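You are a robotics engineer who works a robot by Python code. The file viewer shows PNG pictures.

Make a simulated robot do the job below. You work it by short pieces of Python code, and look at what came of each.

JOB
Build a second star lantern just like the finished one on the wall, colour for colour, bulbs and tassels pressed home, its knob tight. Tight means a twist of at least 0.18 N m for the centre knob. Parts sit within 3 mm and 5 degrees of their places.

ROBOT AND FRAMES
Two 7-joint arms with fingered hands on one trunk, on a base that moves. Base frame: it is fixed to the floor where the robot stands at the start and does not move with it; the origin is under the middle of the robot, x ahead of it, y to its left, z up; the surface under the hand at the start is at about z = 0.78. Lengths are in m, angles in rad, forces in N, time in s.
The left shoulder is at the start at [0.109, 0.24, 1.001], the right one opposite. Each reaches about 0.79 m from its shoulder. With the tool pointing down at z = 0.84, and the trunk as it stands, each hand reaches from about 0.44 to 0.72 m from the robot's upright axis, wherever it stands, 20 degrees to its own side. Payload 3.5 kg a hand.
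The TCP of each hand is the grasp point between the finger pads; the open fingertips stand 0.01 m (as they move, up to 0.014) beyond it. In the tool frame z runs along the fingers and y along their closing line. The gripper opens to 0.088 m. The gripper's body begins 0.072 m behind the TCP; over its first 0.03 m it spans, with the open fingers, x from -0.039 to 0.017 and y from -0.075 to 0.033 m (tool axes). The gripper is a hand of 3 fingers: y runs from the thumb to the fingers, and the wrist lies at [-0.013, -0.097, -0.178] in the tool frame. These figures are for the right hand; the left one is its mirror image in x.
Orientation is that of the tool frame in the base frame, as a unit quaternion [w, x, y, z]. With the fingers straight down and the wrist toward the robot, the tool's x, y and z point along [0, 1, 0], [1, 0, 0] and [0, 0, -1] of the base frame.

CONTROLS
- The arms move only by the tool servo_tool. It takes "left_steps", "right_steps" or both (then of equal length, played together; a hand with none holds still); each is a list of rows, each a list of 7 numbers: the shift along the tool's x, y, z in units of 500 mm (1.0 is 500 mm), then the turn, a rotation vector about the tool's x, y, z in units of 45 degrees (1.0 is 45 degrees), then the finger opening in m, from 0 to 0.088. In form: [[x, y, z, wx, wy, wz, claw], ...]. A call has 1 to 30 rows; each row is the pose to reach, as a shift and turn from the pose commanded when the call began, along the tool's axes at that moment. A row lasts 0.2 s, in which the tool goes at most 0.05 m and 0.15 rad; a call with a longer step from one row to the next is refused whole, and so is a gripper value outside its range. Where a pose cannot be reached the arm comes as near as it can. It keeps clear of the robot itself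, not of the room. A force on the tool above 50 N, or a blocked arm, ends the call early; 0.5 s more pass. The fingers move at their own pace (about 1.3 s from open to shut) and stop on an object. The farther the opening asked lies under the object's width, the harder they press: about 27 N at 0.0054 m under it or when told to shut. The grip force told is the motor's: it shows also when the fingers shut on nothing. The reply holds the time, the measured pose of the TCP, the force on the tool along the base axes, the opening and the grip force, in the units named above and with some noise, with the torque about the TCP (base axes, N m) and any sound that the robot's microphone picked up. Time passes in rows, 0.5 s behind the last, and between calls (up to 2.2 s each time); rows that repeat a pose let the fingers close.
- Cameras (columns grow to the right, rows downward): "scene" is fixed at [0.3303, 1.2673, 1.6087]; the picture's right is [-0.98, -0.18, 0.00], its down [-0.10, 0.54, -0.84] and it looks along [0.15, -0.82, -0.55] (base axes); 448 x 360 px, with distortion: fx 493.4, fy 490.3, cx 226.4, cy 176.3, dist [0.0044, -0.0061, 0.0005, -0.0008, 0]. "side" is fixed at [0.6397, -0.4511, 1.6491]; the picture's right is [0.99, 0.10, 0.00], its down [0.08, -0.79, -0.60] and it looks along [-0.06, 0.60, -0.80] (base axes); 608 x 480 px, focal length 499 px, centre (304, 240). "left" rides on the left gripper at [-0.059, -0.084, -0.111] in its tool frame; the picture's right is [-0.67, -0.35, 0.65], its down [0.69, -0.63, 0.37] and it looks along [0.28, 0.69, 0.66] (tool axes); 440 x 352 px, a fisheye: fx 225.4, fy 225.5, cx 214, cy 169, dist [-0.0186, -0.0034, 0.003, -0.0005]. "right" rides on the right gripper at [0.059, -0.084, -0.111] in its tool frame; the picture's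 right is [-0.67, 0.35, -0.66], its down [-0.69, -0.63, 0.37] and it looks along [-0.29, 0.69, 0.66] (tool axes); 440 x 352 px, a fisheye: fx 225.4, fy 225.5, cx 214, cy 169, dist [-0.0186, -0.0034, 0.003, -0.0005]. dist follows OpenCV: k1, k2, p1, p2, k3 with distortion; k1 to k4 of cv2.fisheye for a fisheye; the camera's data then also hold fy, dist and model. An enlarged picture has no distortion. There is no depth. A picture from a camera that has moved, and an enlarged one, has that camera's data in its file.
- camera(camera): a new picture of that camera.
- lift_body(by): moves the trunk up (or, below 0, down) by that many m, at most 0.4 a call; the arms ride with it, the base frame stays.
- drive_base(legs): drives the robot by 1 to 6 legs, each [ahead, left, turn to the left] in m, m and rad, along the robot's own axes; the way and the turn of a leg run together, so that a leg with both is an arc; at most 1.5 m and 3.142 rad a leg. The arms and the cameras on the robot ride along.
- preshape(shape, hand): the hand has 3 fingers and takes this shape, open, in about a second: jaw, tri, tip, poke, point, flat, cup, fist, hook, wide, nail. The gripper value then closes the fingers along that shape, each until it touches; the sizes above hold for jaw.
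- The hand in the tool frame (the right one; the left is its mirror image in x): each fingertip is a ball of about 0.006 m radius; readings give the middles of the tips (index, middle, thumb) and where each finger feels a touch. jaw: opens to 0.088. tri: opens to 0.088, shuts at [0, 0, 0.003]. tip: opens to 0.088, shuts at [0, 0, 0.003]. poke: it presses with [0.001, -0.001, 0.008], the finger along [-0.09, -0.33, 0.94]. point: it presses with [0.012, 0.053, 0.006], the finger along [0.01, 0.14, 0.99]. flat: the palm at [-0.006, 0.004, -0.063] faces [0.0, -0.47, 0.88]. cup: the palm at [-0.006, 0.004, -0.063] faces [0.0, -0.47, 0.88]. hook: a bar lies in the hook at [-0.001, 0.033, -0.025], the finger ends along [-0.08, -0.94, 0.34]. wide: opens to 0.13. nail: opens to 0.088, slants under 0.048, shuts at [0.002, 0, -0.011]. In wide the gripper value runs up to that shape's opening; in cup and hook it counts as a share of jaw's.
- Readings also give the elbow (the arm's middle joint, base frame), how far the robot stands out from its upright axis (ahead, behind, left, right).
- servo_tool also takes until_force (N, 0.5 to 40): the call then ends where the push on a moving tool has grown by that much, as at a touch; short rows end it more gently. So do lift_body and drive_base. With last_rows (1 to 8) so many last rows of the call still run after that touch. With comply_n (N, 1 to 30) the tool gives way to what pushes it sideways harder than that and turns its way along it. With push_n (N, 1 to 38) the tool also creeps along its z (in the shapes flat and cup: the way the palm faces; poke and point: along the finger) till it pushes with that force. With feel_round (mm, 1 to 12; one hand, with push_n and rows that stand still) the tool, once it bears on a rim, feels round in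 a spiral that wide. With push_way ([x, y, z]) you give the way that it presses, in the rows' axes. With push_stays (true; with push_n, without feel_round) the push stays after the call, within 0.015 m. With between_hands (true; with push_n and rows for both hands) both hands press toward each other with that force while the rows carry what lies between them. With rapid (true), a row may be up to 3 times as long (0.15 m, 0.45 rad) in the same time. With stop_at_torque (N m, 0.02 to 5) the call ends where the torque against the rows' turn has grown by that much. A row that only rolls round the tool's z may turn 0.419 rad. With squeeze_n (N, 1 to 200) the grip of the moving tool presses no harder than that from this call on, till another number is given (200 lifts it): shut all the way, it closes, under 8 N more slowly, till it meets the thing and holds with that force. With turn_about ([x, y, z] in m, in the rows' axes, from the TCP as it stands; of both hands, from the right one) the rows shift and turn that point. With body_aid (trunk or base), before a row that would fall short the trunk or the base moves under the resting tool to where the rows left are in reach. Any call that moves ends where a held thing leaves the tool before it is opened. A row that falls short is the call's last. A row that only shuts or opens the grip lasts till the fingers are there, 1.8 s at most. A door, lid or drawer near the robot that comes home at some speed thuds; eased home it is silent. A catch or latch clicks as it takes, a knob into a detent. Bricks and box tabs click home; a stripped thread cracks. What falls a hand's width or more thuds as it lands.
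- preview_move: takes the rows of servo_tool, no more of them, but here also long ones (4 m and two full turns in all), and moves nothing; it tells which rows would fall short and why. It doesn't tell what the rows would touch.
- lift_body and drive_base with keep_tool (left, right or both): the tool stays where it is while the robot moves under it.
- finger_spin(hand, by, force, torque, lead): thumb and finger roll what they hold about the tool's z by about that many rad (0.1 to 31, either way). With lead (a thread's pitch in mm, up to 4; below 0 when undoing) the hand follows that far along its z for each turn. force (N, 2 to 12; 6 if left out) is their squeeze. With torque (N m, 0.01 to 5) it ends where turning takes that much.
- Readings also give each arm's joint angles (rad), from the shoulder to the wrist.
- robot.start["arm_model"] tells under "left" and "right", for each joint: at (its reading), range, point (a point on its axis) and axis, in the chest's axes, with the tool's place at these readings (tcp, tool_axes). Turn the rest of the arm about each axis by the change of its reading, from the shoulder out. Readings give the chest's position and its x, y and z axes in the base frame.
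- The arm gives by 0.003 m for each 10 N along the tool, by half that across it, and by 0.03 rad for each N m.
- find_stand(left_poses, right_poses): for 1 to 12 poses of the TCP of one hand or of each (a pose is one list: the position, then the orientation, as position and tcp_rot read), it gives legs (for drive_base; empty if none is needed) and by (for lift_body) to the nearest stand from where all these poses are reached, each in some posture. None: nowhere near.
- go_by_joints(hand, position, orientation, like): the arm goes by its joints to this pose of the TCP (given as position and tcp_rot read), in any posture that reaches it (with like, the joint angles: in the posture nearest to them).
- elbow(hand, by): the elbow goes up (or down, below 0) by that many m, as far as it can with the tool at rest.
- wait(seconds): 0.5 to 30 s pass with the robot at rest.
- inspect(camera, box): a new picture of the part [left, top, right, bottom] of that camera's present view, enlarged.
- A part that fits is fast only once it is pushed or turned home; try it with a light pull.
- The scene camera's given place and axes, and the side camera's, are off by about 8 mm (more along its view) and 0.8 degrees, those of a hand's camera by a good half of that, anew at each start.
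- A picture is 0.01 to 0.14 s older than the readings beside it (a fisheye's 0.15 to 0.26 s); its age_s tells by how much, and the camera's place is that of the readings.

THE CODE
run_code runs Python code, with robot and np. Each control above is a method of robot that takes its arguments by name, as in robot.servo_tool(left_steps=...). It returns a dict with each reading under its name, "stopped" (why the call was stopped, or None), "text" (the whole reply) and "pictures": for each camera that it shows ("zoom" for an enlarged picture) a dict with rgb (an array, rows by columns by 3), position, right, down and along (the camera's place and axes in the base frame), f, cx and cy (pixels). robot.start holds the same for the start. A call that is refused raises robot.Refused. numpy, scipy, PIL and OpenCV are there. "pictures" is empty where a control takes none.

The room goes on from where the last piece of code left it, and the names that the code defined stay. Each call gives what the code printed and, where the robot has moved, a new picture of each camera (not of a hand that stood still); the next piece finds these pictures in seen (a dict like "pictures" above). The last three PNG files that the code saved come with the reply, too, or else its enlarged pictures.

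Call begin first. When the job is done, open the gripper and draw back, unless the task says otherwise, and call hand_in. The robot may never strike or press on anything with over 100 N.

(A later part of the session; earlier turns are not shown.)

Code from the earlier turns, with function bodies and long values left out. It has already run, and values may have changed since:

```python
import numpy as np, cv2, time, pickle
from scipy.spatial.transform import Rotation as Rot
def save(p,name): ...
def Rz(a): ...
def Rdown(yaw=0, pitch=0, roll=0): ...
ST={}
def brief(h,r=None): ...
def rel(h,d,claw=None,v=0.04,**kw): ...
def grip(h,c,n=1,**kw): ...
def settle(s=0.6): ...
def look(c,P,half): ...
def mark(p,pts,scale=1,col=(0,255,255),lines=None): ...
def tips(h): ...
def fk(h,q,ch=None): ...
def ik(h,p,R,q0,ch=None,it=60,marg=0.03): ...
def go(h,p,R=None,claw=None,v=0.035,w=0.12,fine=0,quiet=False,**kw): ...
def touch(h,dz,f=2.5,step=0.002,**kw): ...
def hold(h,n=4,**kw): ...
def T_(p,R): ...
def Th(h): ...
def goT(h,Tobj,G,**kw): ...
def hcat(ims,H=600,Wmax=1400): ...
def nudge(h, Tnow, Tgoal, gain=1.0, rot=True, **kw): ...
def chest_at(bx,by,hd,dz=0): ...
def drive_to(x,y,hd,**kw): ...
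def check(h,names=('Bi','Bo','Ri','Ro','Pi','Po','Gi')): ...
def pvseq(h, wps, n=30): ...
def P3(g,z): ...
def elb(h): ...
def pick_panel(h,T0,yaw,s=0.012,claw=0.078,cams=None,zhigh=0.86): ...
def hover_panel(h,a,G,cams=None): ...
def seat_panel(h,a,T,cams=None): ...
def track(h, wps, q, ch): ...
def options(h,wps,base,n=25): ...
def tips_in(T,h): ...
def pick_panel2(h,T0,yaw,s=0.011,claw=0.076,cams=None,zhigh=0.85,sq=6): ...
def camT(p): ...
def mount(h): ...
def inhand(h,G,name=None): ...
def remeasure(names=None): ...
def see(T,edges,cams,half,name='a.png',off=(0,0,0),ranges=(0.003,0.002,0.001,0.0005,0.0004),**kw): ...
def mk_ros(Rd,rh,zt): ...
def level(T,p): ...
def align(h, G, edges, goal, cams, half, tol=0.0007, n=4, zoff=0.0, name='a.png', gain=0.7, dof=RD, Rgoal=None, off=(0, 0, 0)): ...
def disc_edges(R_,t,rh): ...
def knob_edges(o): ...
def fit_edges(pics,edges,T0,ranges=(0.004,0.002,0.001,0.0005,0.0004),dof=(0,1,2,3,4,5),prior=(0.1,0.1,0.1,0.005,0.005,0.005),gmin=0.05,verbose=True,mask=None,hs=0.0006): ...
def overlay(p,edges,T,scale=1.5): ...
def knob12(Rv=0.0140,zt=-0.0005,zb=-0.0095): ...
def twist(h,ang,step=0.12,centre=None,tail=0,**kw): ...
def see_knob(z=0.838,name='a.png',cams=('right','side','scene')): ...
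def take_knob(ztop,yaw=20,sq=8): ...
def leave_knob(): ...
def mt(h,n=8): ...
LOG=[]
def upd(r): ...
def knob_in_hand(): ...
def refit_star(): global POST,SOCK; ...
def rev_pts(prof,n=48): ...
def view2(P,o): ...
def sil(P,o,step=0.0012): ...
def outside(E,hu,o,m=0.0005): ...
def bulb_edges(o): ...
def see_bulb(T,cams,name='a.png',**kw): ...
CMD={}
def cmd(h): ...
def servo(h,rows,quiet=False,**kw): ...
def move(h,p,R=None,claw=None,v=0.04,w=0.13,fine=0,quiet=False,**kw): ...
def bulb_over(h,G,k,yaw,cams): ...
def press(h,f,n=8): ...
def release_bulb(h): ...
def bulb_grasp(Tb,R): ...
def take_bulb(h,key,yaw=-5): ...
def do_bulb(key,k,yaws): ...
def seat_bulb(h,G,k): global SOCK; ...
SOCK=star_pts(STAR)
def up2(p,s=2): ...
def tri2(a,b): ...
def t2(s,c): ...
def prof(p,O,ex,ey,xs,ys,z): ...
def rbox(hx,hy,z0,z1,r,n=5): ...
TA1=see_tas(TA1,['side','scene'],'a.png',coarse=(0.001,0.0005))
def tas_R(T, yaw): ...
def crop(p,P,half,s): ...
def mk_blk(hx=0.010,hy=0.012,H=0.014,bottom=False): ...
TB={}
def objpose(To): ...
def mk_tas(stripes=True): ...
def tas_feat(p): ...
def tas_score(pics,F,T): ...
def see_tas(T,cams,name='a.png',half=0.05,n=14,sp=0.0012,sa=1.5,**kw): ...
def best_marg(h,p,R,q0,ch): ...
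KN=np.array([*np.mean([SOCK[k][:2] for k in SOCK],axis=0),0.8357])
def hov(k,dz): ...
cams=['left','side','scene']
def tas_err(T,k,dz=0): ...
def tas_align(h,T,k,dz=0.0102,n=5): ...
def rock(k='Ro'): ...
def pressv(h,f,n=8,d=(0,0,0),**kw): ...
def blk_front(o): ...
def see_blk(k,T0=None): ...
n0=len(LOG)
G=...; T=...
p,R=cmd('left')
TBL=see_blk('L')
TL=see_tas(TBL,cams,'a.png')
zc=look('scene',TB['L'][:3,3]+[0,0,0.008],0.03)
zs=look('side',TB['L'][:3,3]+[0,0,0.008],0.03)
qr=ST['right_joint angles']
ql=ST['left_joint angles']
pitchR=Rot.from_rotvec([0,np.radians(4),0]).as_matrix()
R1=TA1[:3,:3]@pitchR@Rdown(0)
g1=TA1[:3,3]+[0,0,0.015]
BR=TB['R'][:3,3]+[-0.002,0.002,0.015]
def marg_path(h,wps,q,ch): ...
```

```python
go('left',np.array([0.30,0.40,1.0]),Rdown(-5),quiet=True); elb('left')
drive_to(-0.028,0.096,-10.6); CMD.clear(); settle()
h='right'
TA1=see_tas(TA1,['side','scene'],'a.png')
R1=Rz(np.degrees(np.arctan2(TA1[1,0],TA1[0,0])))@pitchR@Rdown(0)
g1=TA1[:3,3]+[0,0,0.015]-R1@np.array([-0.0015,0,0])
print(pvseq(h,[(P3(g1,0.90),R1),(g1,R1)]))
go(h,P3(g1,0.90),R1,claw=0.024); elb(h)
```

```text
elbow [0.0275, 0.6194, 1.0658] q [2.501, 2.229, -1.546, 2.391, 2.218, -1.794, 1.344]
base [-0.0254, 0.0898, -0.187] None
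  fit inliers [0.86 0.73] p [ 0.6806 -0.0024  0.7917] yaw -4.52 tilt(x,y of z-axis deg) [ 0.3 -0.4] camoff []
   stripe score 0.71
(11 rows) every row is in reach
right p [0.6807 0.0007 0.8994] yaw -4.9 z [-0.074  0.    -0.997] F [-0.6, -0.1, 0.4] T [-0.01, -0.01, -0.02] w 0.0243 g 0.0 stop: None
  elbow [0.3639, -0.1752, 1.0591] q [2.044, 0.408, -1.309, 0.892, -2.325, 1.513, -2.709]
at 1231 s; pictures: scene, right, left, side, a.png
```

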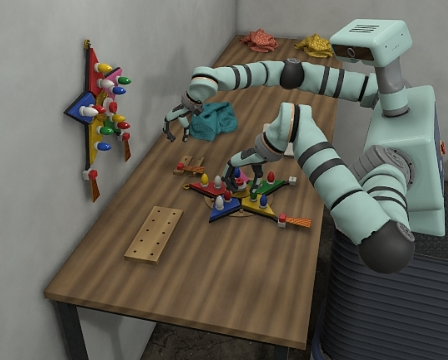

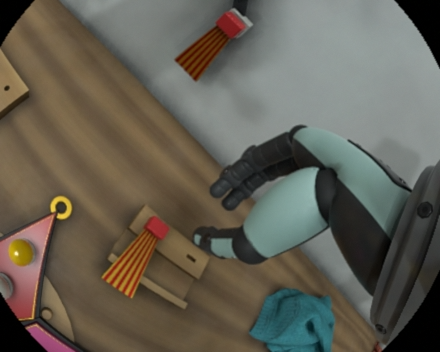

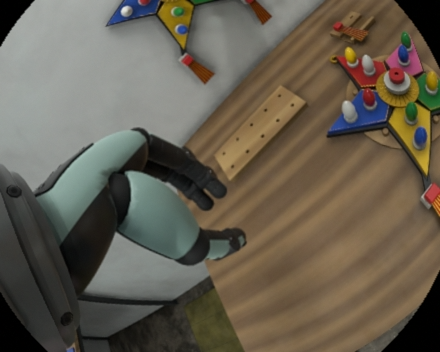

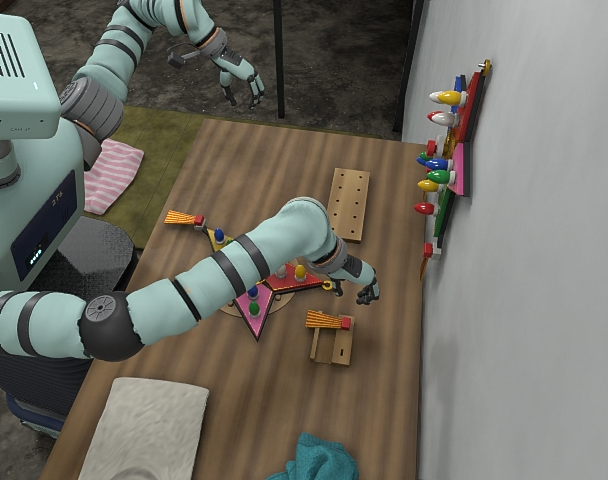

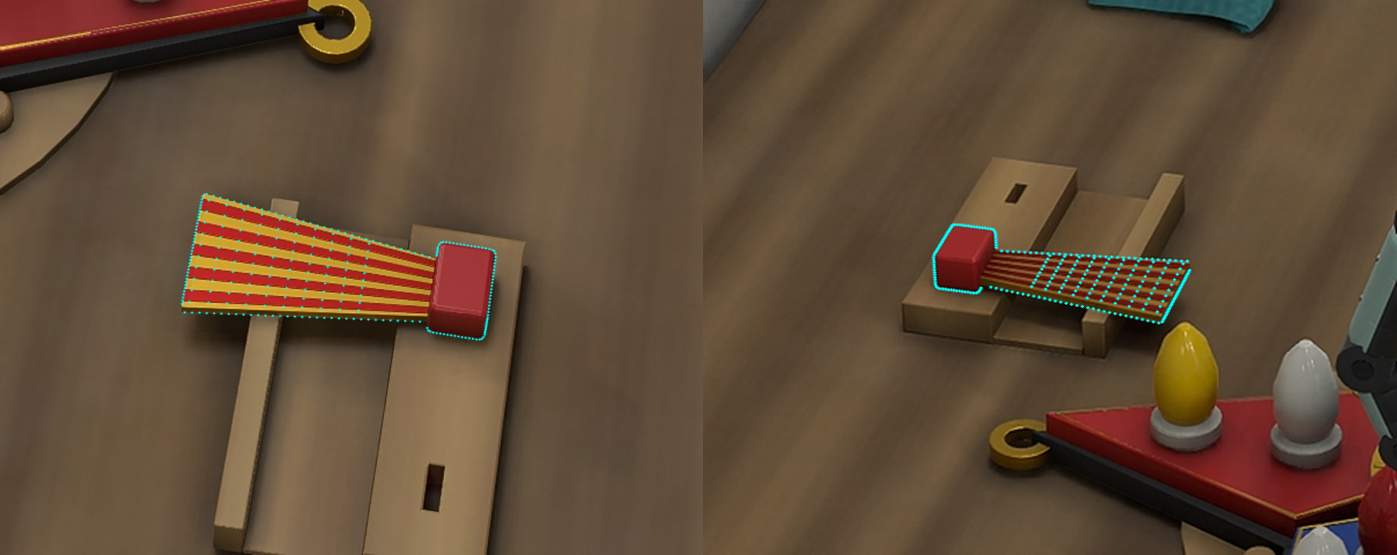

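```python
g1=TA1[:3,3]+[0,0,0.015]-R1@np.array([-0.001,0,0])
go(h,g1+[0,0,0.025],R1,v=0.015,quiet=True); go(h,g1+[0,0,0.011],R1,v=0.003,quiet=True); hold(h,3); settle()
print(tips_in(TA1,h))
Pz=TA1[:3,3]+[0,0,0.015]
ps=[look(c,Pz,0.035) for c in ('right','side','scene')]
save(hcat([mark(p,tips(h),1) for p in ps]),'a.png')
```

```text
right p [ 0.6802 -0.0026  0.8192] yaw -4.4 z [-0.073  0.011 -0.997] F [-0.4, -0.3, -0.6] T [-0.01, 0.01, -0.01] w 0.0243 g 0.2 stop: None
[[ 19.1924   5.1672  23.2557]
 [ 19.1476  -8.6348  23.0469]
 [-17.1709  -0.7073  26.1599]]
at 1236 s; pictures: scene, right, side, a.png
```

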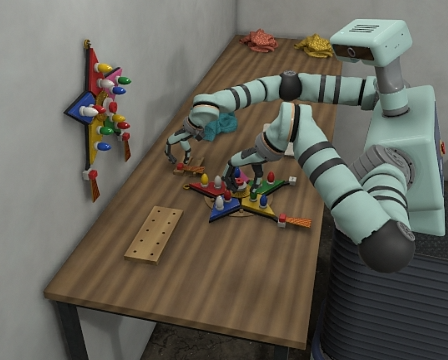

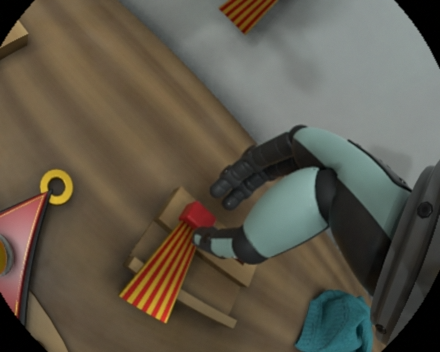

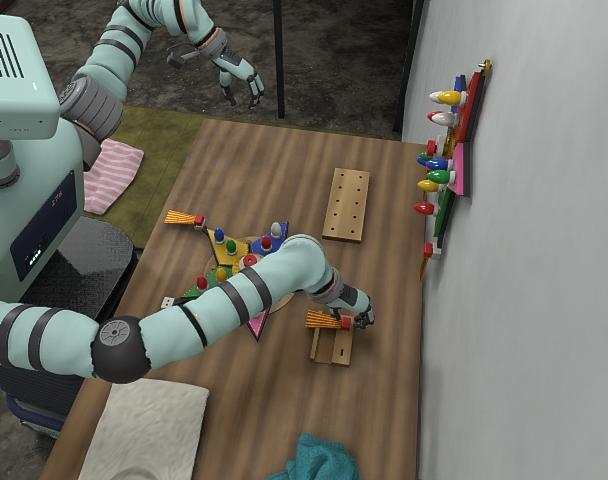

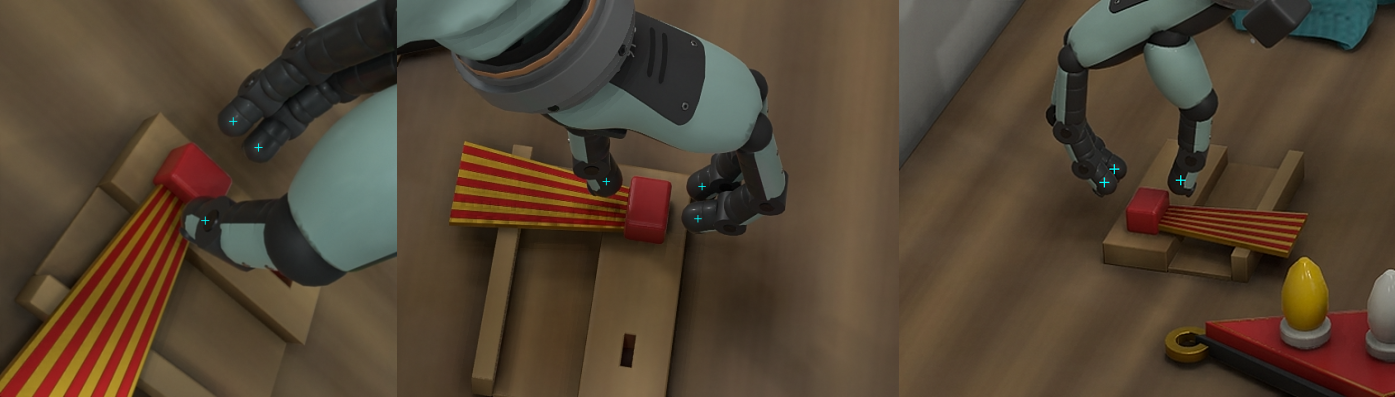

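```python
p,R=cmd(h)
go(h,p+[-0.0007,0.001,-0.007],R,v=0.002,quiet=True); p,R=cmd(h)
r=go(h,p+[0,0,-0.008],R,v=0.001,until_force=1.8,quiet=True); hold(h,4,quiet=True); print(ST['right_mean force'],ST['right_position'])
ti=tips_in(TA1,h); print(ti)
if ti[2,2]<14.5 and abs(ti[:,0][[0,2]].sum())<4:
    grip(h,0.0,squeeze_n=7); hold(h,4); print(ST['right_mean force']); settle()
    print(tips_in(TA1,h))
    cams=['right','side','scene']
    T=see_tas(TA1,cams,'b.png')
```

```text
right p [ 0.6796 -0.0004  0.806 ] yaw -4.2 z [-0.065  0.005 -0.998] F [0.5, -0.1, 0.7] T [0.0, -0.01, -0.01] w 0.025 g 0.0 stop: stopped in row 7 (right hand): the force on the tool changed by as much as was asked; the commanded pose now lies on the row's line, as far along as the tool got
[-0.01, -0.04, -0.17] [0.6796, -0.0006, 0.806]
[[ 16.8383   6.5968  10.4325]
 [ 16.7935  -7.2052  10.2237]
 [-20.147    1.7174  13.0668]]
right p [ 0.6796 -0.0016  0.8066] yaw -4.2 z [-0.065  0.005 -0.998] F [1.1, 0.1, 1.0] T [0.03, 0.0, 0.01] w 0.013 g 7.5 stop: None
   touch [[0.005, 0.0091, 0.004], [-0.0095, 0.0078, 0.0041], [0.0017, -0.0105, 0.0054]]
right p [ 0.6799 -0.0017  0.8063] yaw -4.2 z [-0.065  0.005 -0.998] F [0.9, 0.0, 1.0] T [0.03, -0.02, 0.04] w 0.0133 g 7.0 stop: None
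   touch [[0.0052, 0.0083, 0.0048], [-0.0094, 0.008, 0.0035], [0.001, -0.0102, 0.004]]
[1.09, -0.17, 0.84]
[[ 11.9933   5.9964  10.4489]
 [ 11.0733  -8.808   10.5992]
 [-12.3837   0.9821  12.8343]]
  fit inliers [0.77 0.77 0.73] p [ 0.6798 -0.0022  0.7919] yaw -5.32 tilt(x,y of z-axis deg) [ 0.13 -0.1 ] camoff [ 1.  -0.9  0.1]
   stripe score 0.57
at 1243 s; pictures: scene, right, side, b.png
```

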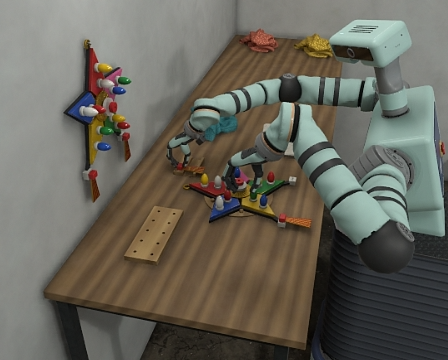

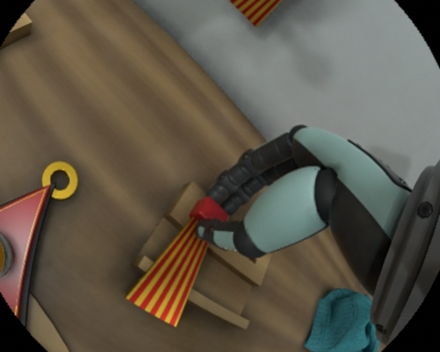

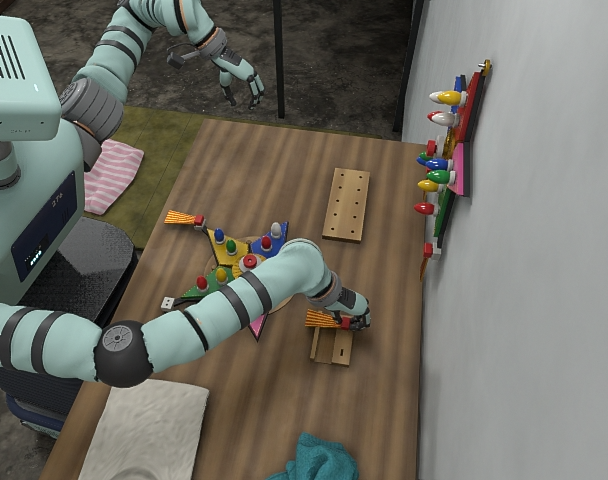

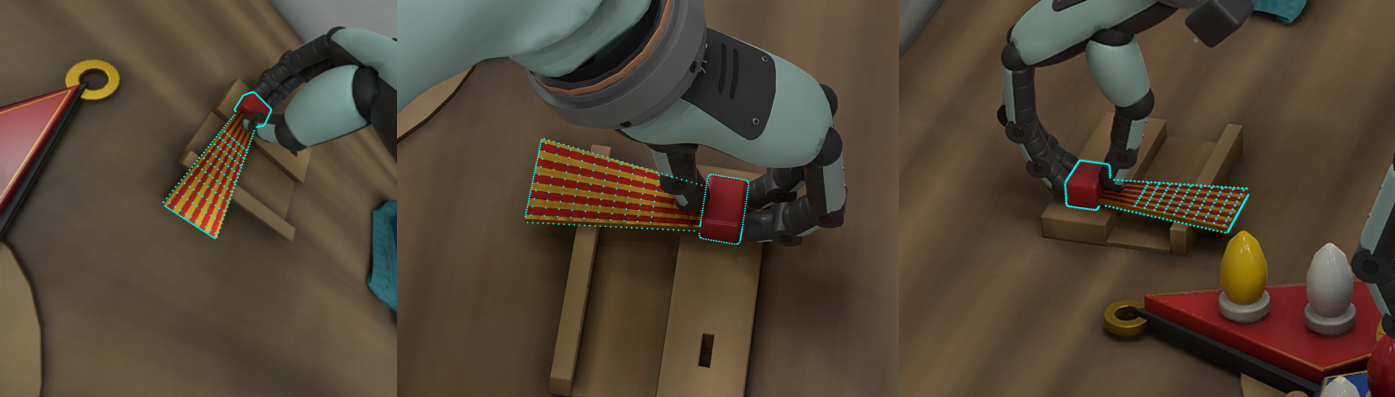

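```python
grip(h,0.0,squeeze_n=14,quiet=True); hold(h,2,quiet=True)
G=np.linalg.inv(Th(h))@T
p,R=cmd(h); go(h,p+[0.0007,0,0.001],R,v=0.001,quiet=True); hold(h,3,quiet=True); print(ST['right_mean force'])
r=rel(h,[0,0,0.012],v=0.0015,until_force=4); hold(h,2,quiet=True); settle()
T=see_tas(Th(h)@G,cams,None); hold(h,15,quiet=True); settle()
T=see_tas(T,cams,'a.png'); G=np.linalg.inv(Th(h))@T; print(tips_in(T,h),ST['right_width'])
```

```text
[-0.01, 0.33, -0.06]
right p [ 0.6823 -0.0013  0.8189] yaw -4.2 z [-0.065  0.005 -0.998] F [-0.4, -0.2, -0.1] T [-0.02, 0.0, 0.02] w 0.0115 g 13.9 stop: None
   touch [[0.0051, 0.0074, 0.0027], [-0.0083, 0.0083, 0.0041], [0.0, -0.0087, 0.0031]]
  fit inliers [0.39 0.72 0.44] p [ 0.6809 -0.0038  0.807 ] yaw -5.59 tilt(x,y of z-axis deg) [0.62 0.22] camoff [-0.6  0.1 -1.8]
   stripe score 0.39
  fit inliers [0.32 0.77 0.67] p [ 0.6808 -0.0027  0.8044] yaw -4.02 tilt(x,y of z-axis deg) [0.38 0.31] camoff [-0.8 -0.  -0.2]
   stripe score 0.41
[[ 12.6896   6.8374  11.8977]
 [ 12.7923  -7.7576  10.9952]
 [-10.9033   0.4105  13.0479]] 0.0114
at 1252 s; pictures: scene, right, side, a.png
```

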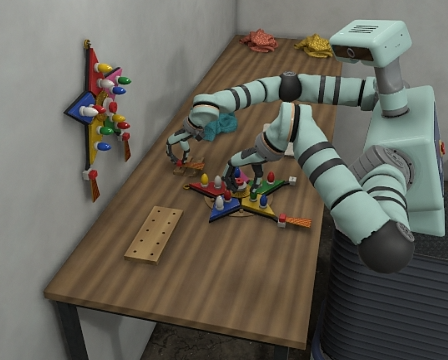

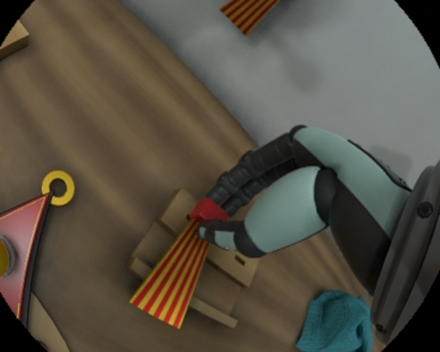

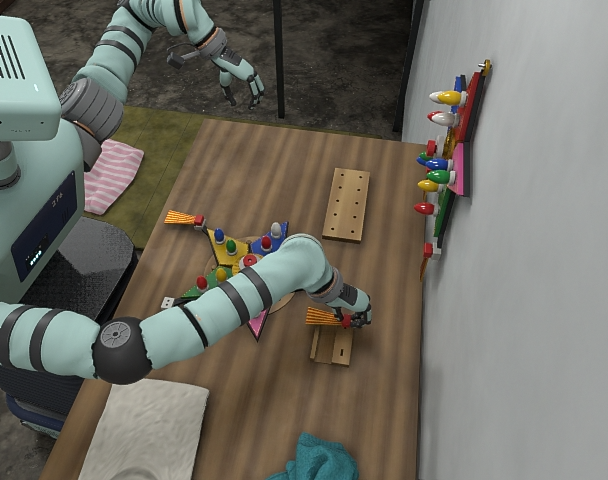

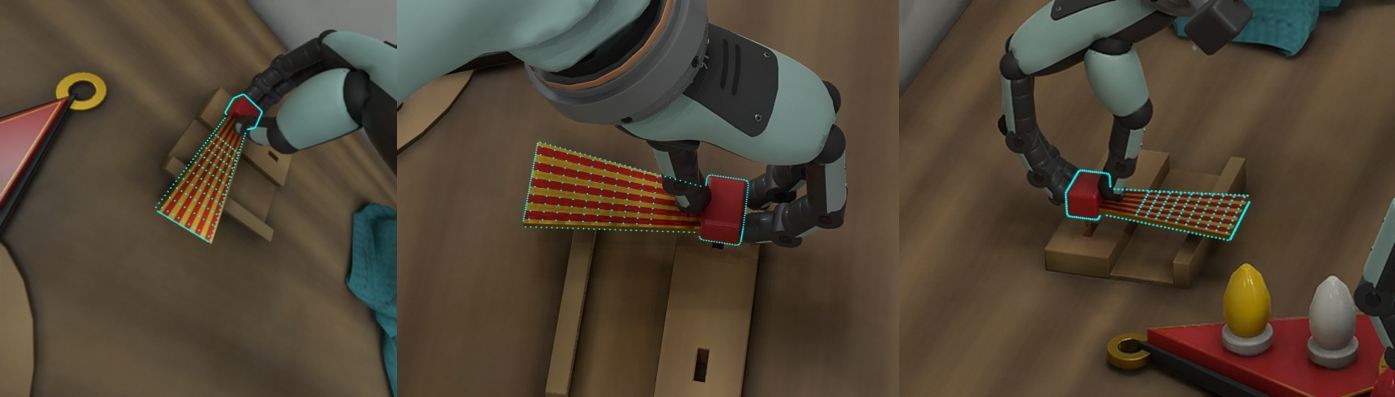

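```python
cams=['side','scene']
T=see_tas(T,cams,None); hold(h,15,quiet=True); settle()
T=see_tas(T,cams,'a.png'); G=np.linalg.inv(Th(h))@T; print(tips_in(T,h),ST['right_width'])
```

```text
fit inliers [0.77 0.68] p [ 0.6808 -0.0027  0.8042] yaw -3.92 tilt(x,y of z-axis deg) [0.55 0.2 ] camoff []
   stripe score 0.71
  fit inliers [0.78 0.63] p [ 0.6808 -0.0026  0.8042] yaw -4.30 tilt(x,y of z-axis deg) [0.33 0.22] camoff []
   stripe score 0.71
[[ 12.641    6.754   12.0325]
 [ 12.8142  -7.8418  11.1536]
 [-10.9195   0.2143  13.2085]] 0.0107
at 1256 s; pictures: scene, side, a.png
```

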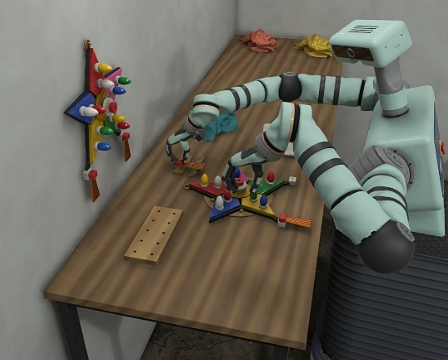

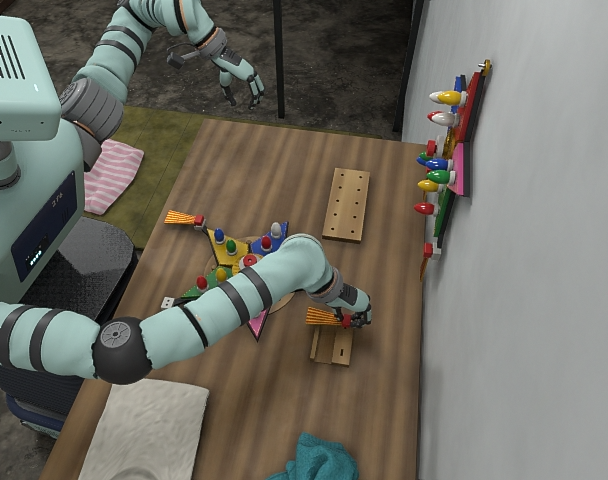

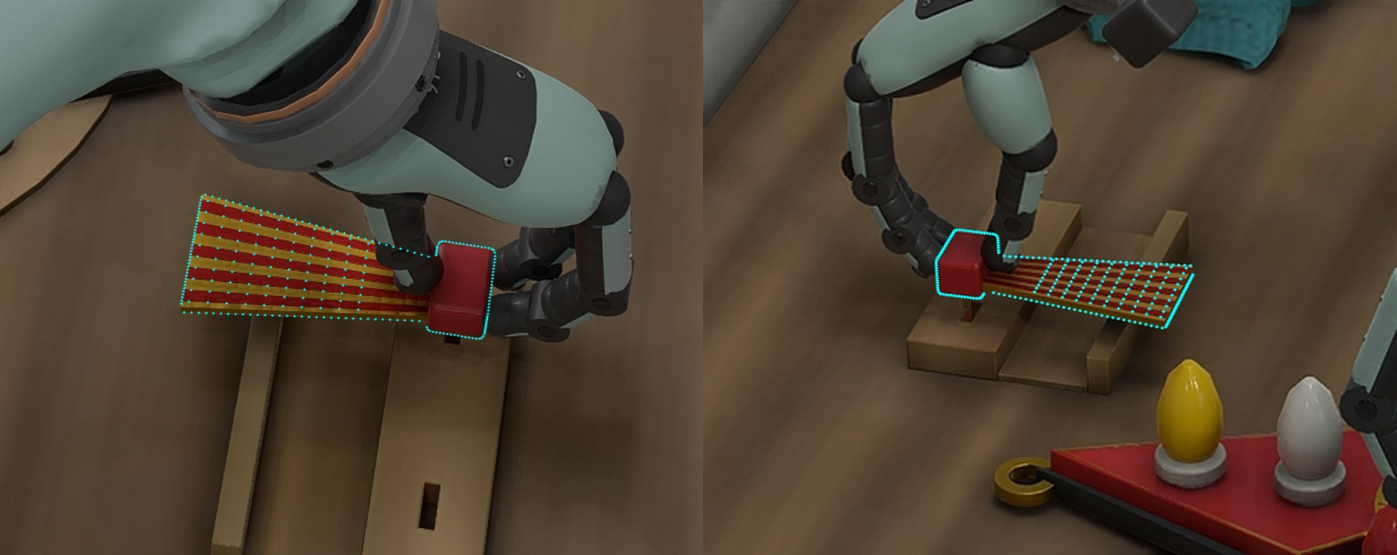

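```python
goT(h,T_(np.array([0.680,-0.005,0.825]),Rz(-4.6)),G,v=0.008,quiet=True)
goT(h,T_(np.array([0.60,-0.12,0.828]),Rz(-4.6)),G,v=0.015,quiet=True)
drive_to(-0.17,0.115,-10.6); CMD.clear(); brief(h); elb(h); settle()
b=TB['R'][:3,3]+[-0.0021,0.0021,0]
pics=[look(c,b,0.03) for c in ('side','scene')]
Tn,Q=fit_edges(pics,mk_blk(0.0099,0.0119),T_(b,Rz(-4.8)),ranges=(0.001,0.0005,0.0004),dof=(2,3,4,5))
save(hcat([overlay(p,mk_blk(),Tn) for p in pics]),'a.png')
print(np.degrees(np.arctan2(*(TBL[:3,3]-Tn[:3,3])[[1,0]]))-90)
```

```text
base [-0.1708, 0.121, -0.189] None
   | right_touch: [[0.0055, 0.008, 0.0028], [-0.0095, 0.0071, 0.0031], [-0.0002, -0.009, 0.0016]]
right p [ 0.457  -0.0956  0.8431] yaw -4.9 z [-0.065  0.011 -0.998] F [-0.2, 0.0, 0.3] T [-0.03, -0.01, -0.03] w 0.0121 g 13.8 stop: None
  elbow [0.1664, -0.3075, 1.0321] q [1.824, 0.92, -1.304, 1.613, -2.419, 1.47, -2.482]
  fit inliers [0.33 0.53] p [0.3328 0.0101 0.7976] yaw -4.73 tilt(x,y of z-axis deg) [0. 0.] camoff []
-4.947276049317551
at 1262 s; pictures: scene, right, left, side, a.png
```

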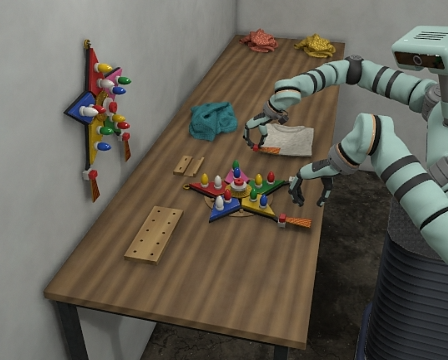

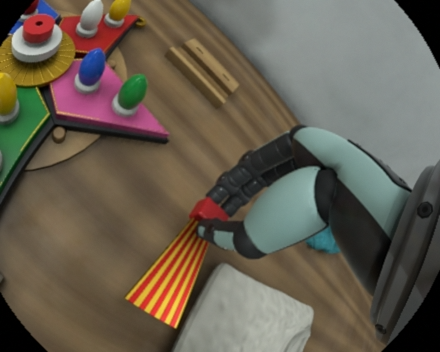

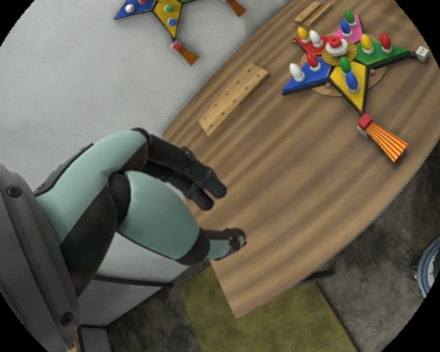

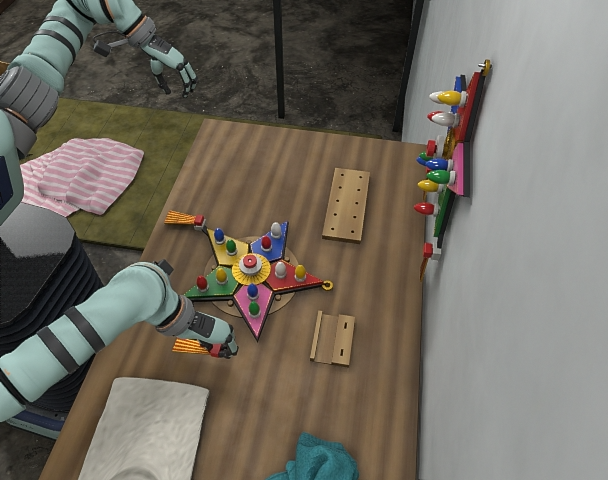

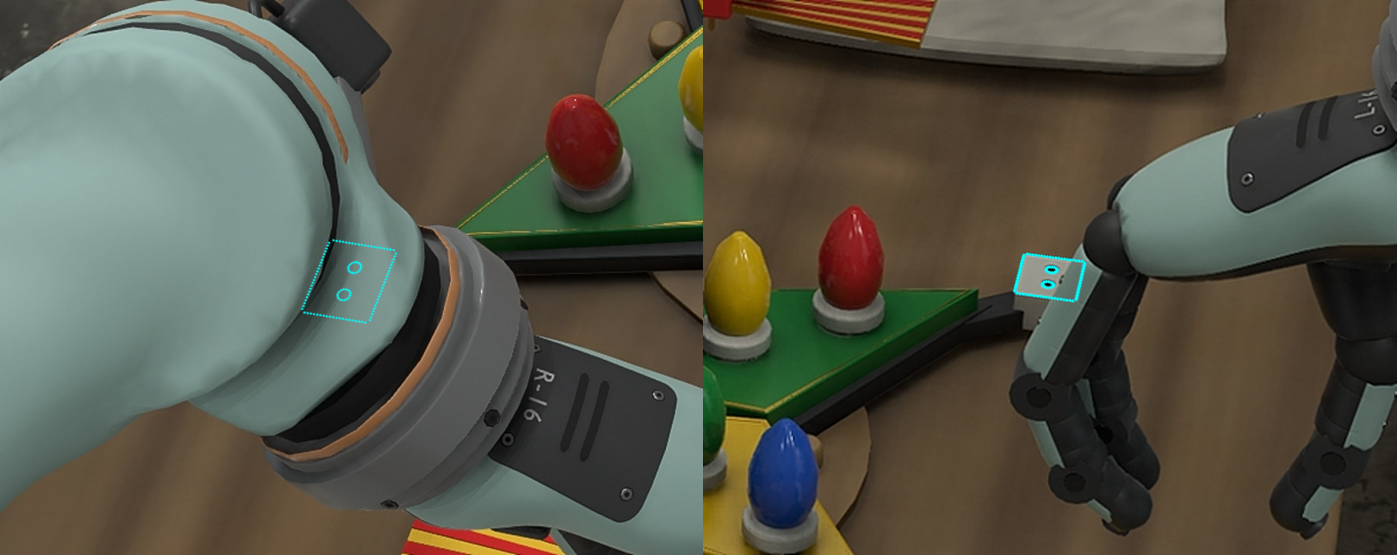

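```python
print(pvseq('left',[(np.array([0.20,0.58,1.0]),Rdown(10))]))
go('left',np.array([0.20,0.58,1.0]),Rdown(10),quiet=True); elb('left')
goT(h,T_(np.array([0.325,-0.06,0.828]),Rz(-4.9)),G,v=0.02,quiet=True); elb(h); settle()
pics=[look(c,b,0.03) for c in ('side','scene')]
Tn,Q=fit_edges(pics,mk_blk(0.0099,0.0119),T_(b,Rz(-4.8)),ranges=(0.001,0.0005,0.0004),dof=(2,3,4,5))
save(hcat([overlay(p,mk_blk(),Tn) for p in pics]),'a.png')
```

```text
(4 rows) left hand would fall short: row 3, 4 (row 3: joint 2 at its end (1 is at the shoulder); short by 0.03 m and 0.035 rad; another posture of the arm reaches the last pose; with body_aid the robot looks for a place from which the rows are in reach)
Traceback (most recent call last):
  File "code147", line 2, in <module>
    go('left',np.array([0.20,0.58,1.0]),Rdown(10),quiet=True); elb('left')
    ~~^^^^^^^^^^^^^^^^^^^^^^^^^^^^^^^^^^^^^^^^^^^^^^^^^^^^^^^
RuntimeError: left hand would fall short: row 4, 5, 6 (row 4: joint 2 at its end (1 is at the shoulder); short by 0.013 m and 0.017 rad; another posture of the arm reaches the last pose; with body_aid the robot looks for a place from which the rows are in reach)
at 1262 s; pictures: scene, side
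```

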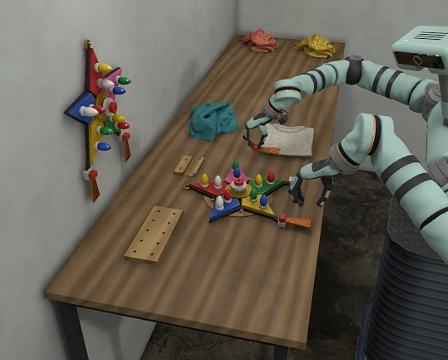

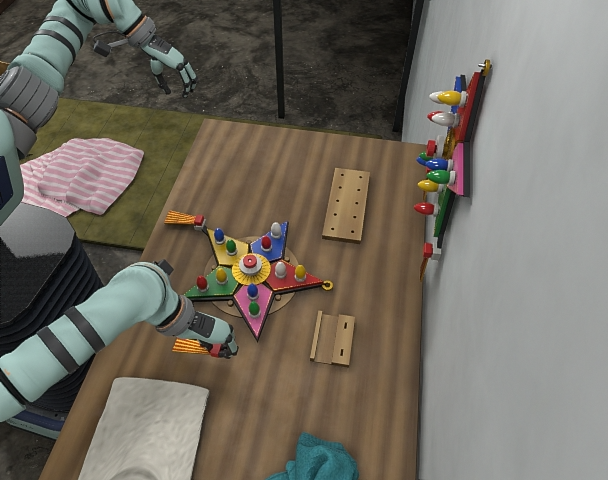

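```python
for tgt in [(0.33,0.33,1.12),(0.36,0.30,1.10),(0.30,0.36,1.12)]:
    t=pvseq('left',[(np.array(tgt),Rdown(-10))]); print(tgt,t)
    if 'every row' in t: break
go('left',np.array(tgt),Rdown(-10),quiet=True); elb('left')
goT(h,T_(np.array([0.325,-0.06,0.828]),Rz(-4.9)),G,v=0.02,quiet=True); elb(h); settle()
pics=[look(c,b,0.03) for c in ('side','scene')]
Tn,Q=fit_edges(pics,mk_blk(0.0099,0.0119),T_(b,Rz(-4.8)),ranges=(0.001,0.0005,0.0004),dof=(2,3,4,5))
save(hcat([overlay(p,mk_blk(),Tn) for p in pics]),'a.png')
```

```text
(0.33, 0.33, 1.12) (3 rows) every row is in reach
  elbow [0.1176, 0.571, 1.1441] q [2.555, 1.768, -1.335, 2.014, 2.496, -2.077, 1.541]
  elbow [0.1425, -0.3366, 1.0515] q [1.857, 1.056, -1.34, 2.173, -2.557, 1.677, -2.145]
  fit inliers [0.9  0.78] p [0.3329 0.0104 0.7978] yaw -4.80 tilt(x,y of z-axis deg) [0. 0.] camoff []
at 1267 s; pictures: scene, right, left, side, a.png
```

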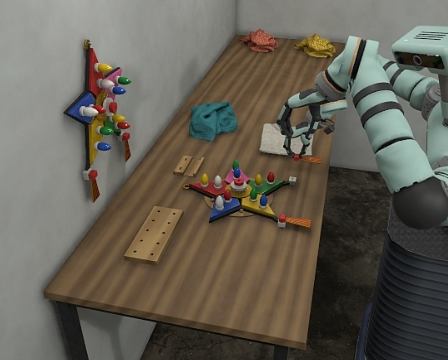

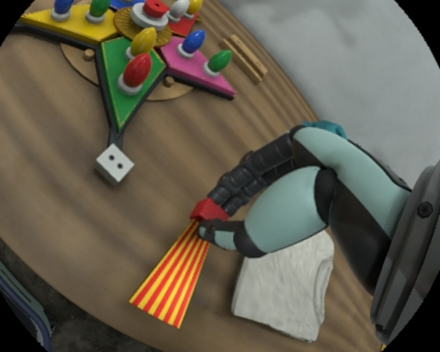

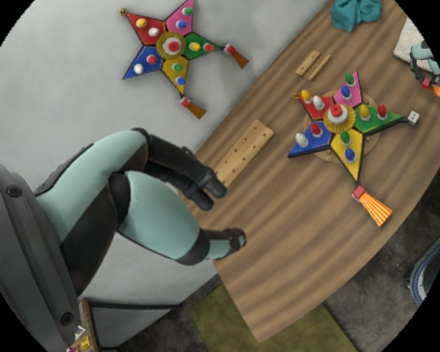

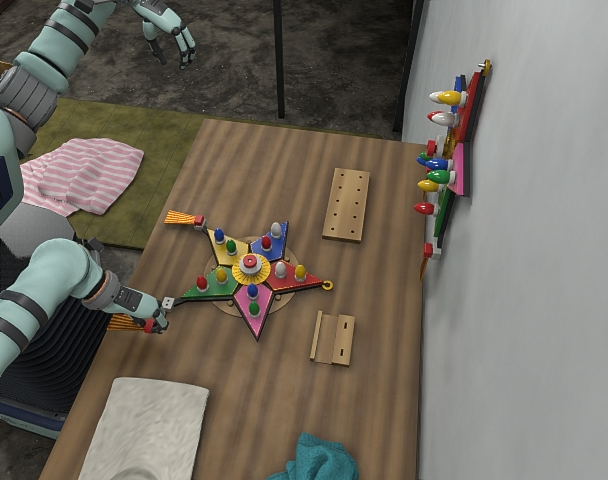

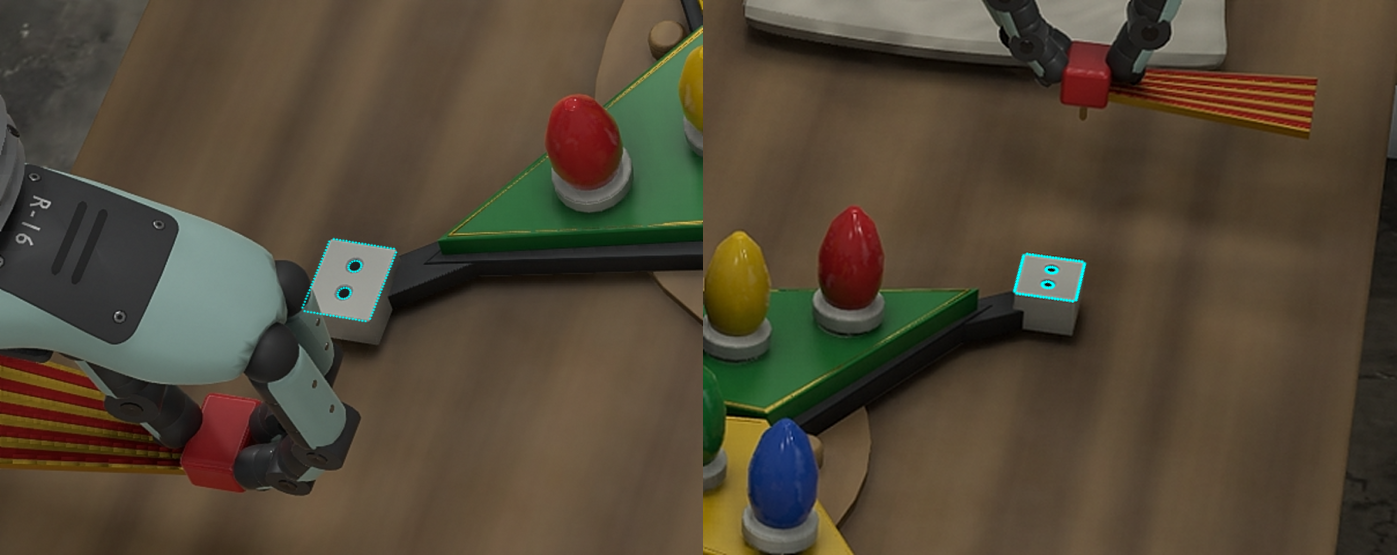

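```python
TB['R']=T_(Tn[:3,3],Rz(-4.9))
T=see_tas(Th(h)@G,cams,None); G=np.linalg.inv(Th(h))@T
goT(h,hov('R',0.028),G,v=0.012,quiet=True)
goT(h,hov('R',0.0135),G,v=0.004,quiet=True); elb(h); hold(h,2,quiet=True); settle()
T=see_tas(Th(h)@G,cams,'a.png')
T=tas_align(h,T,'R'); tas_err(T,'R')
zc=look('scene',TB['R'][:3,3]+[0,0,0.008],0.03); save(crop(zc,TB['R'][:3,3]+[0,0,0.008],0.025,800),'b.png')
```

```text
fit inliers [0.76 0.74] p [ 0.3263 -0.0605  0.8267] yaw -4.21 tilt(x,y of z-axis deg) [ 0.09 -0.67] camoff []
   stripe score 0.60
  elbow [0.1901, -0.2723, 1.0439] q [1.892, 0.794, -1.386, 2.051, -2.653, 1.778, -2.061]
  fit inliers [0.74 0.5 ] p [0.3328 0.0109 0.8117] yaw -7.21 tilt(x,y of z-axis deg) [1.73 1.89] camoff []
   stripe score 0.64
   pin tips vs holes mm [-0.25  0.24  5.92] rot deg [-1.93  1.69 -2.29]
  fit inliers [0.77 0.62] p [0.3329 0.01   0.8086] yaw -3.54 tilt(x,y of z-axis deg) [0.88 0.62] camoff []
   stripe score 0.65
   pin tips vs holes mm [-0.11 -0.52  2.78] rot deg [-0.61  0.88  1.36]
  fit inliers [0.77 0.63] p [0.3327 0.0106 0.8086] yaw -2.99 tilt(x,y of z-axis deg) [-1.14 -1.59] camoff []
   stripe score 0.64
   pin tips vs holes mm [-0.02  0.42  2.75] rot deg [ 1.57 -1.16  1.93]
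  fit inliers [0.76 0.6 ] p [0.3329 0.0103 0.8079] yaw -6.09 tilt(x,y of z-axis deg) [-0.47 -0.1 ] camoff []
   stripe score 0.65
   pin tips vs holes mm [ 0.16 -0.16  2.11] rot deg [ 0.1  -0.47 -1.19]
   pin tips vs holes mm [ 0.16 -0.16  2.11] rot deg [ 0.1  -0.47 -1.19]
at 1277 s; pictures: scene, right, side, a.png, b.png
```

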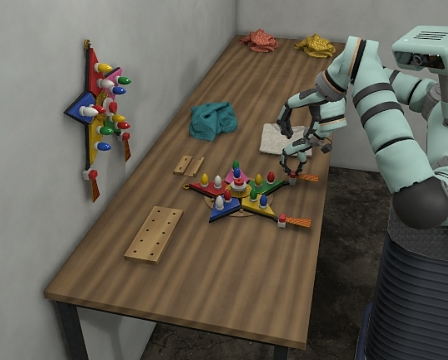

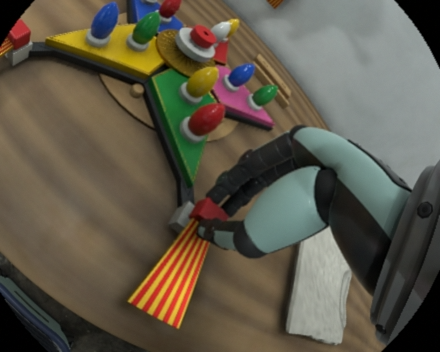

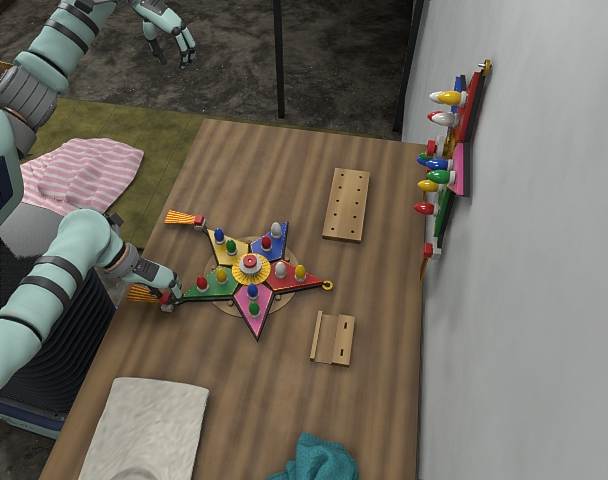

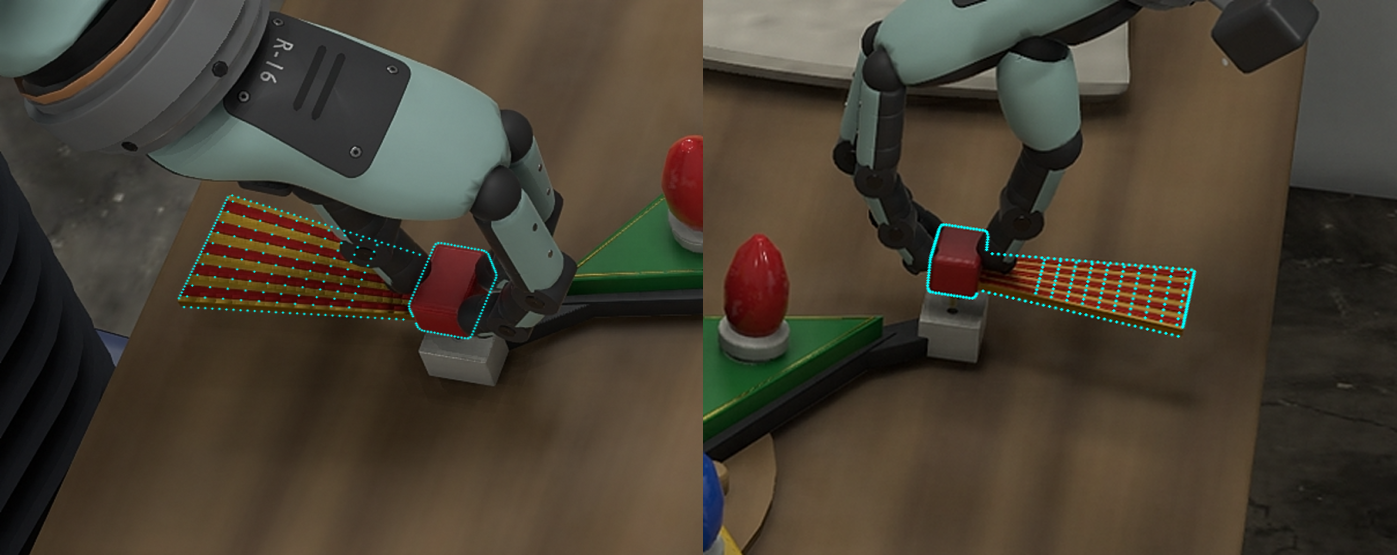

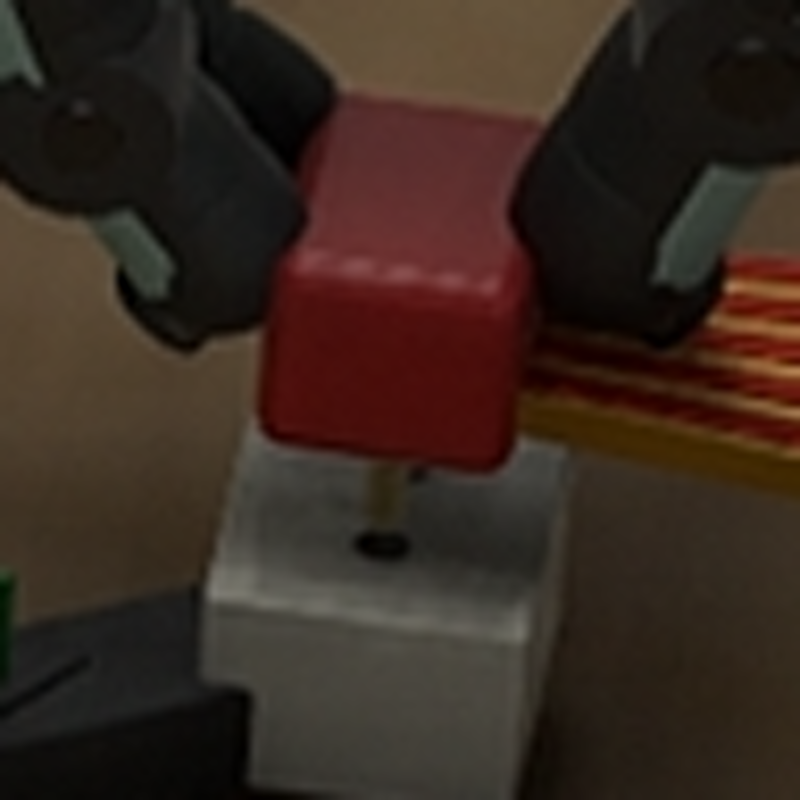

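```python
G=np.linalg.inv(Th(h))@T
touch(h,0.008,f=2.0,step=0.0007); hold(h,4,quiet=True); print(ST['right_mean force']); settle()
T=see_tas(Th(h)@G,cams,None); e,rv=tas_err(T,'R'); G=np.linalg.inv(Th(h))@T
if e[2]<-0.3:
    for f in (3,5):
        r=pressv(h,f,8); settle()
        T=see_tas(Th(h)@G,cams,'a.png'); e,rv=tas_err(T,'R'); G=np.linalg.inv(Th(h))@T
    rock(); see_blk('R')
zc=look('scene',TB['R'][:3,3]+[0,0,0.008],0.03); save(crop(zc,TB['R'][:3,3]+[0,0,0.008],0.025,800),'b.png')
```

```text
right p [0.3344 0.0107 0.8201] yaw -6.1 z [-0.045  0.008 -0.999] F [-0.4, -0.3, 0.2] T [0.0, 0.03, 0.01] w 0.012 g 14.3 stop: stopped in row 7 (right hand): the force on the tool changed by as much as was asked; the commanded pose now lies on the row's line, as far along as the tool got
   touch [[0.0049, 0.0072, 0.0036], [-0.0091, 0.007, 0.0028], [0.0, -0.0096, 0.0032]]
[-0.4, 0.14, -0.43]
  fit inliers [0.76 0.66] p [0.3331 0.01   0.8055] yaw -5.36 tilt(x,y of z-axis deg) [-0.49 -0.25] camoff []
   stripe score 0.65
   pin tips vs holes mm [ 0.34 -0.4  -0.26] rot deg [ 0.25 -0.49 -0.46]
at 1281 s; pictures: scene, side, b.png
```

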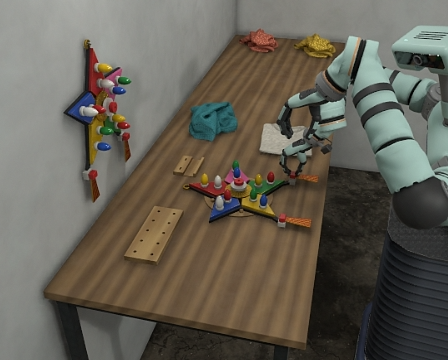

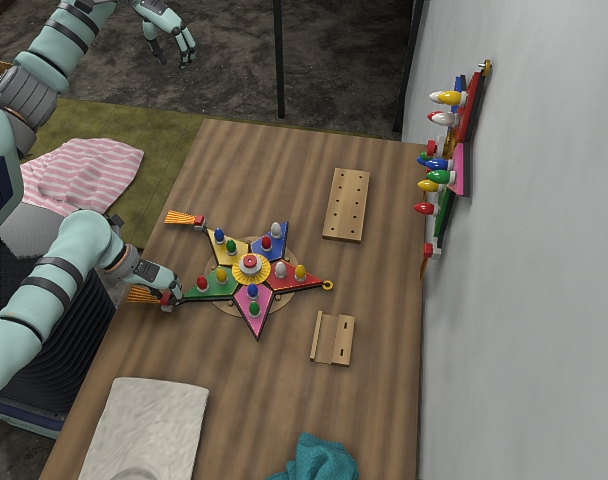

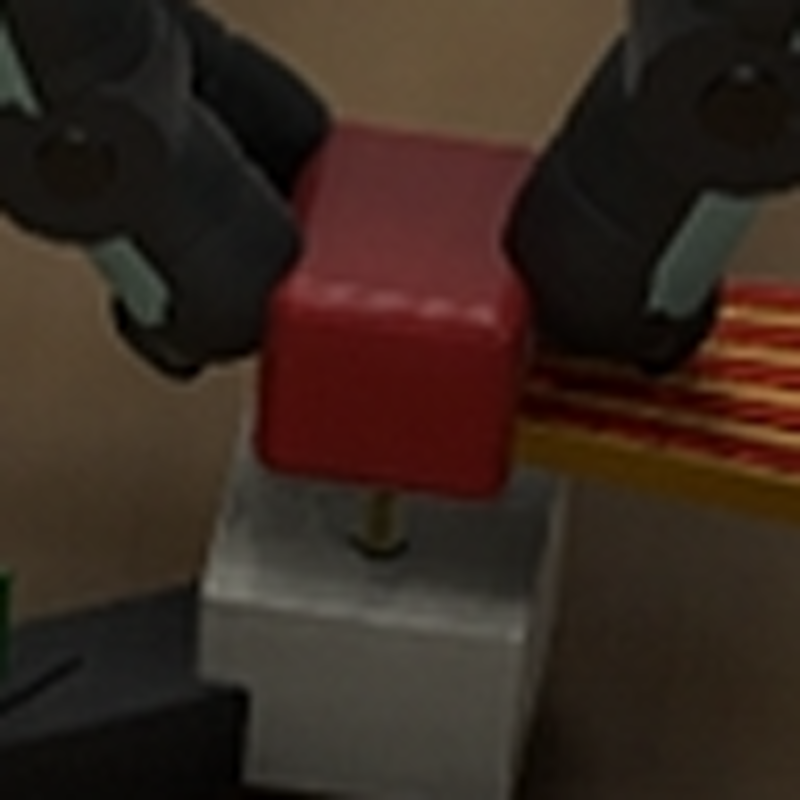

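```python
for f in (3,5):
    r=pressv(h,f,8); settle()
    T=see_tas(Th(h)@G,cams,'a.png'); e,rv=tas_err(T,'R'); G=np.linalg.inv(Th(h))@T
    if e[2]>-0.6: break
rock(); see_blk('R')
zc=look('scene',TB['R'][:3,3]+[0,0,0.008],0.03); save(crop(zc,TB['R'][:3,3]+[0,0,0.008],0.025,800),'b.png')
for yw in (-20,-35,-50):
    print(yw,pvseq('left',[(np.array([0.43,0.24,0.97]),Rdown(yw)),(P3(KN,0.90),Rdown(yw)),(P3(KN,0.84),Rdown(yw))]))
```

```text
right p [0.3341 0.0108 0.819 ] yaw -6.1 z [-0.045  0.008 -0.999] F [-0.8, 0.2, 1.7] T [0.01, 0.0, 0.01] w 0.012 g 13.8 stop: None
   touch [[0.0044, 0.007, 0.0032], [-0.009, 0.0073, 0.0032], [0.0, -0.0104, 0.0023]]
  fit inliers [0.78 0.64] p [0.3331 0.0103 0.8046] yaw -5.30 tilt(x,y of z-axis deg) [-0.96  1.61] camoff []
   stripe score 0.66
   pin tips vs holes mm [ 0.35 -0.33 -1.2 ] rot deg [-1.61 -0.96 -0.42]
right p [0.334  0.0107 0.8185] yaw -6.0 z [-0.043  0.009 -0.999] F [-1.4, 1.4, 4.4] T [0.01, 0.01, 0.06] w 0.0117 g 13.9 stop: None
   touch [[0.0036, 0.0076, 0.0026], [-0.0074, 0.008, 0.0034], [-0.0006, -0.0095, 0.0025]]
  fit inliers [0.82 0.64] p [0.3331 0.0103 0.8041] yaw -5.50 tilt(x,y of z-axis deg) [-0.69  1.03] camoff []
   stripe score 0.66
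   pin tips vs holes mm [ 0.38 -0.23 -1.74] rot deg [-1.03 -0.69 -0.61]
   bulb Ro offset mm [-1.3   0.17 -0.1 ]
   block R offset mm [ 0.14 -0.07  0.15] [0.98 0.47]
-20 (8 rows) every row is in reach
-35 (8 rows) every row is in reach
-50 (8 rows) every row is in reach
at 1286 s; pictures: scene, side, a.png, b.png
```

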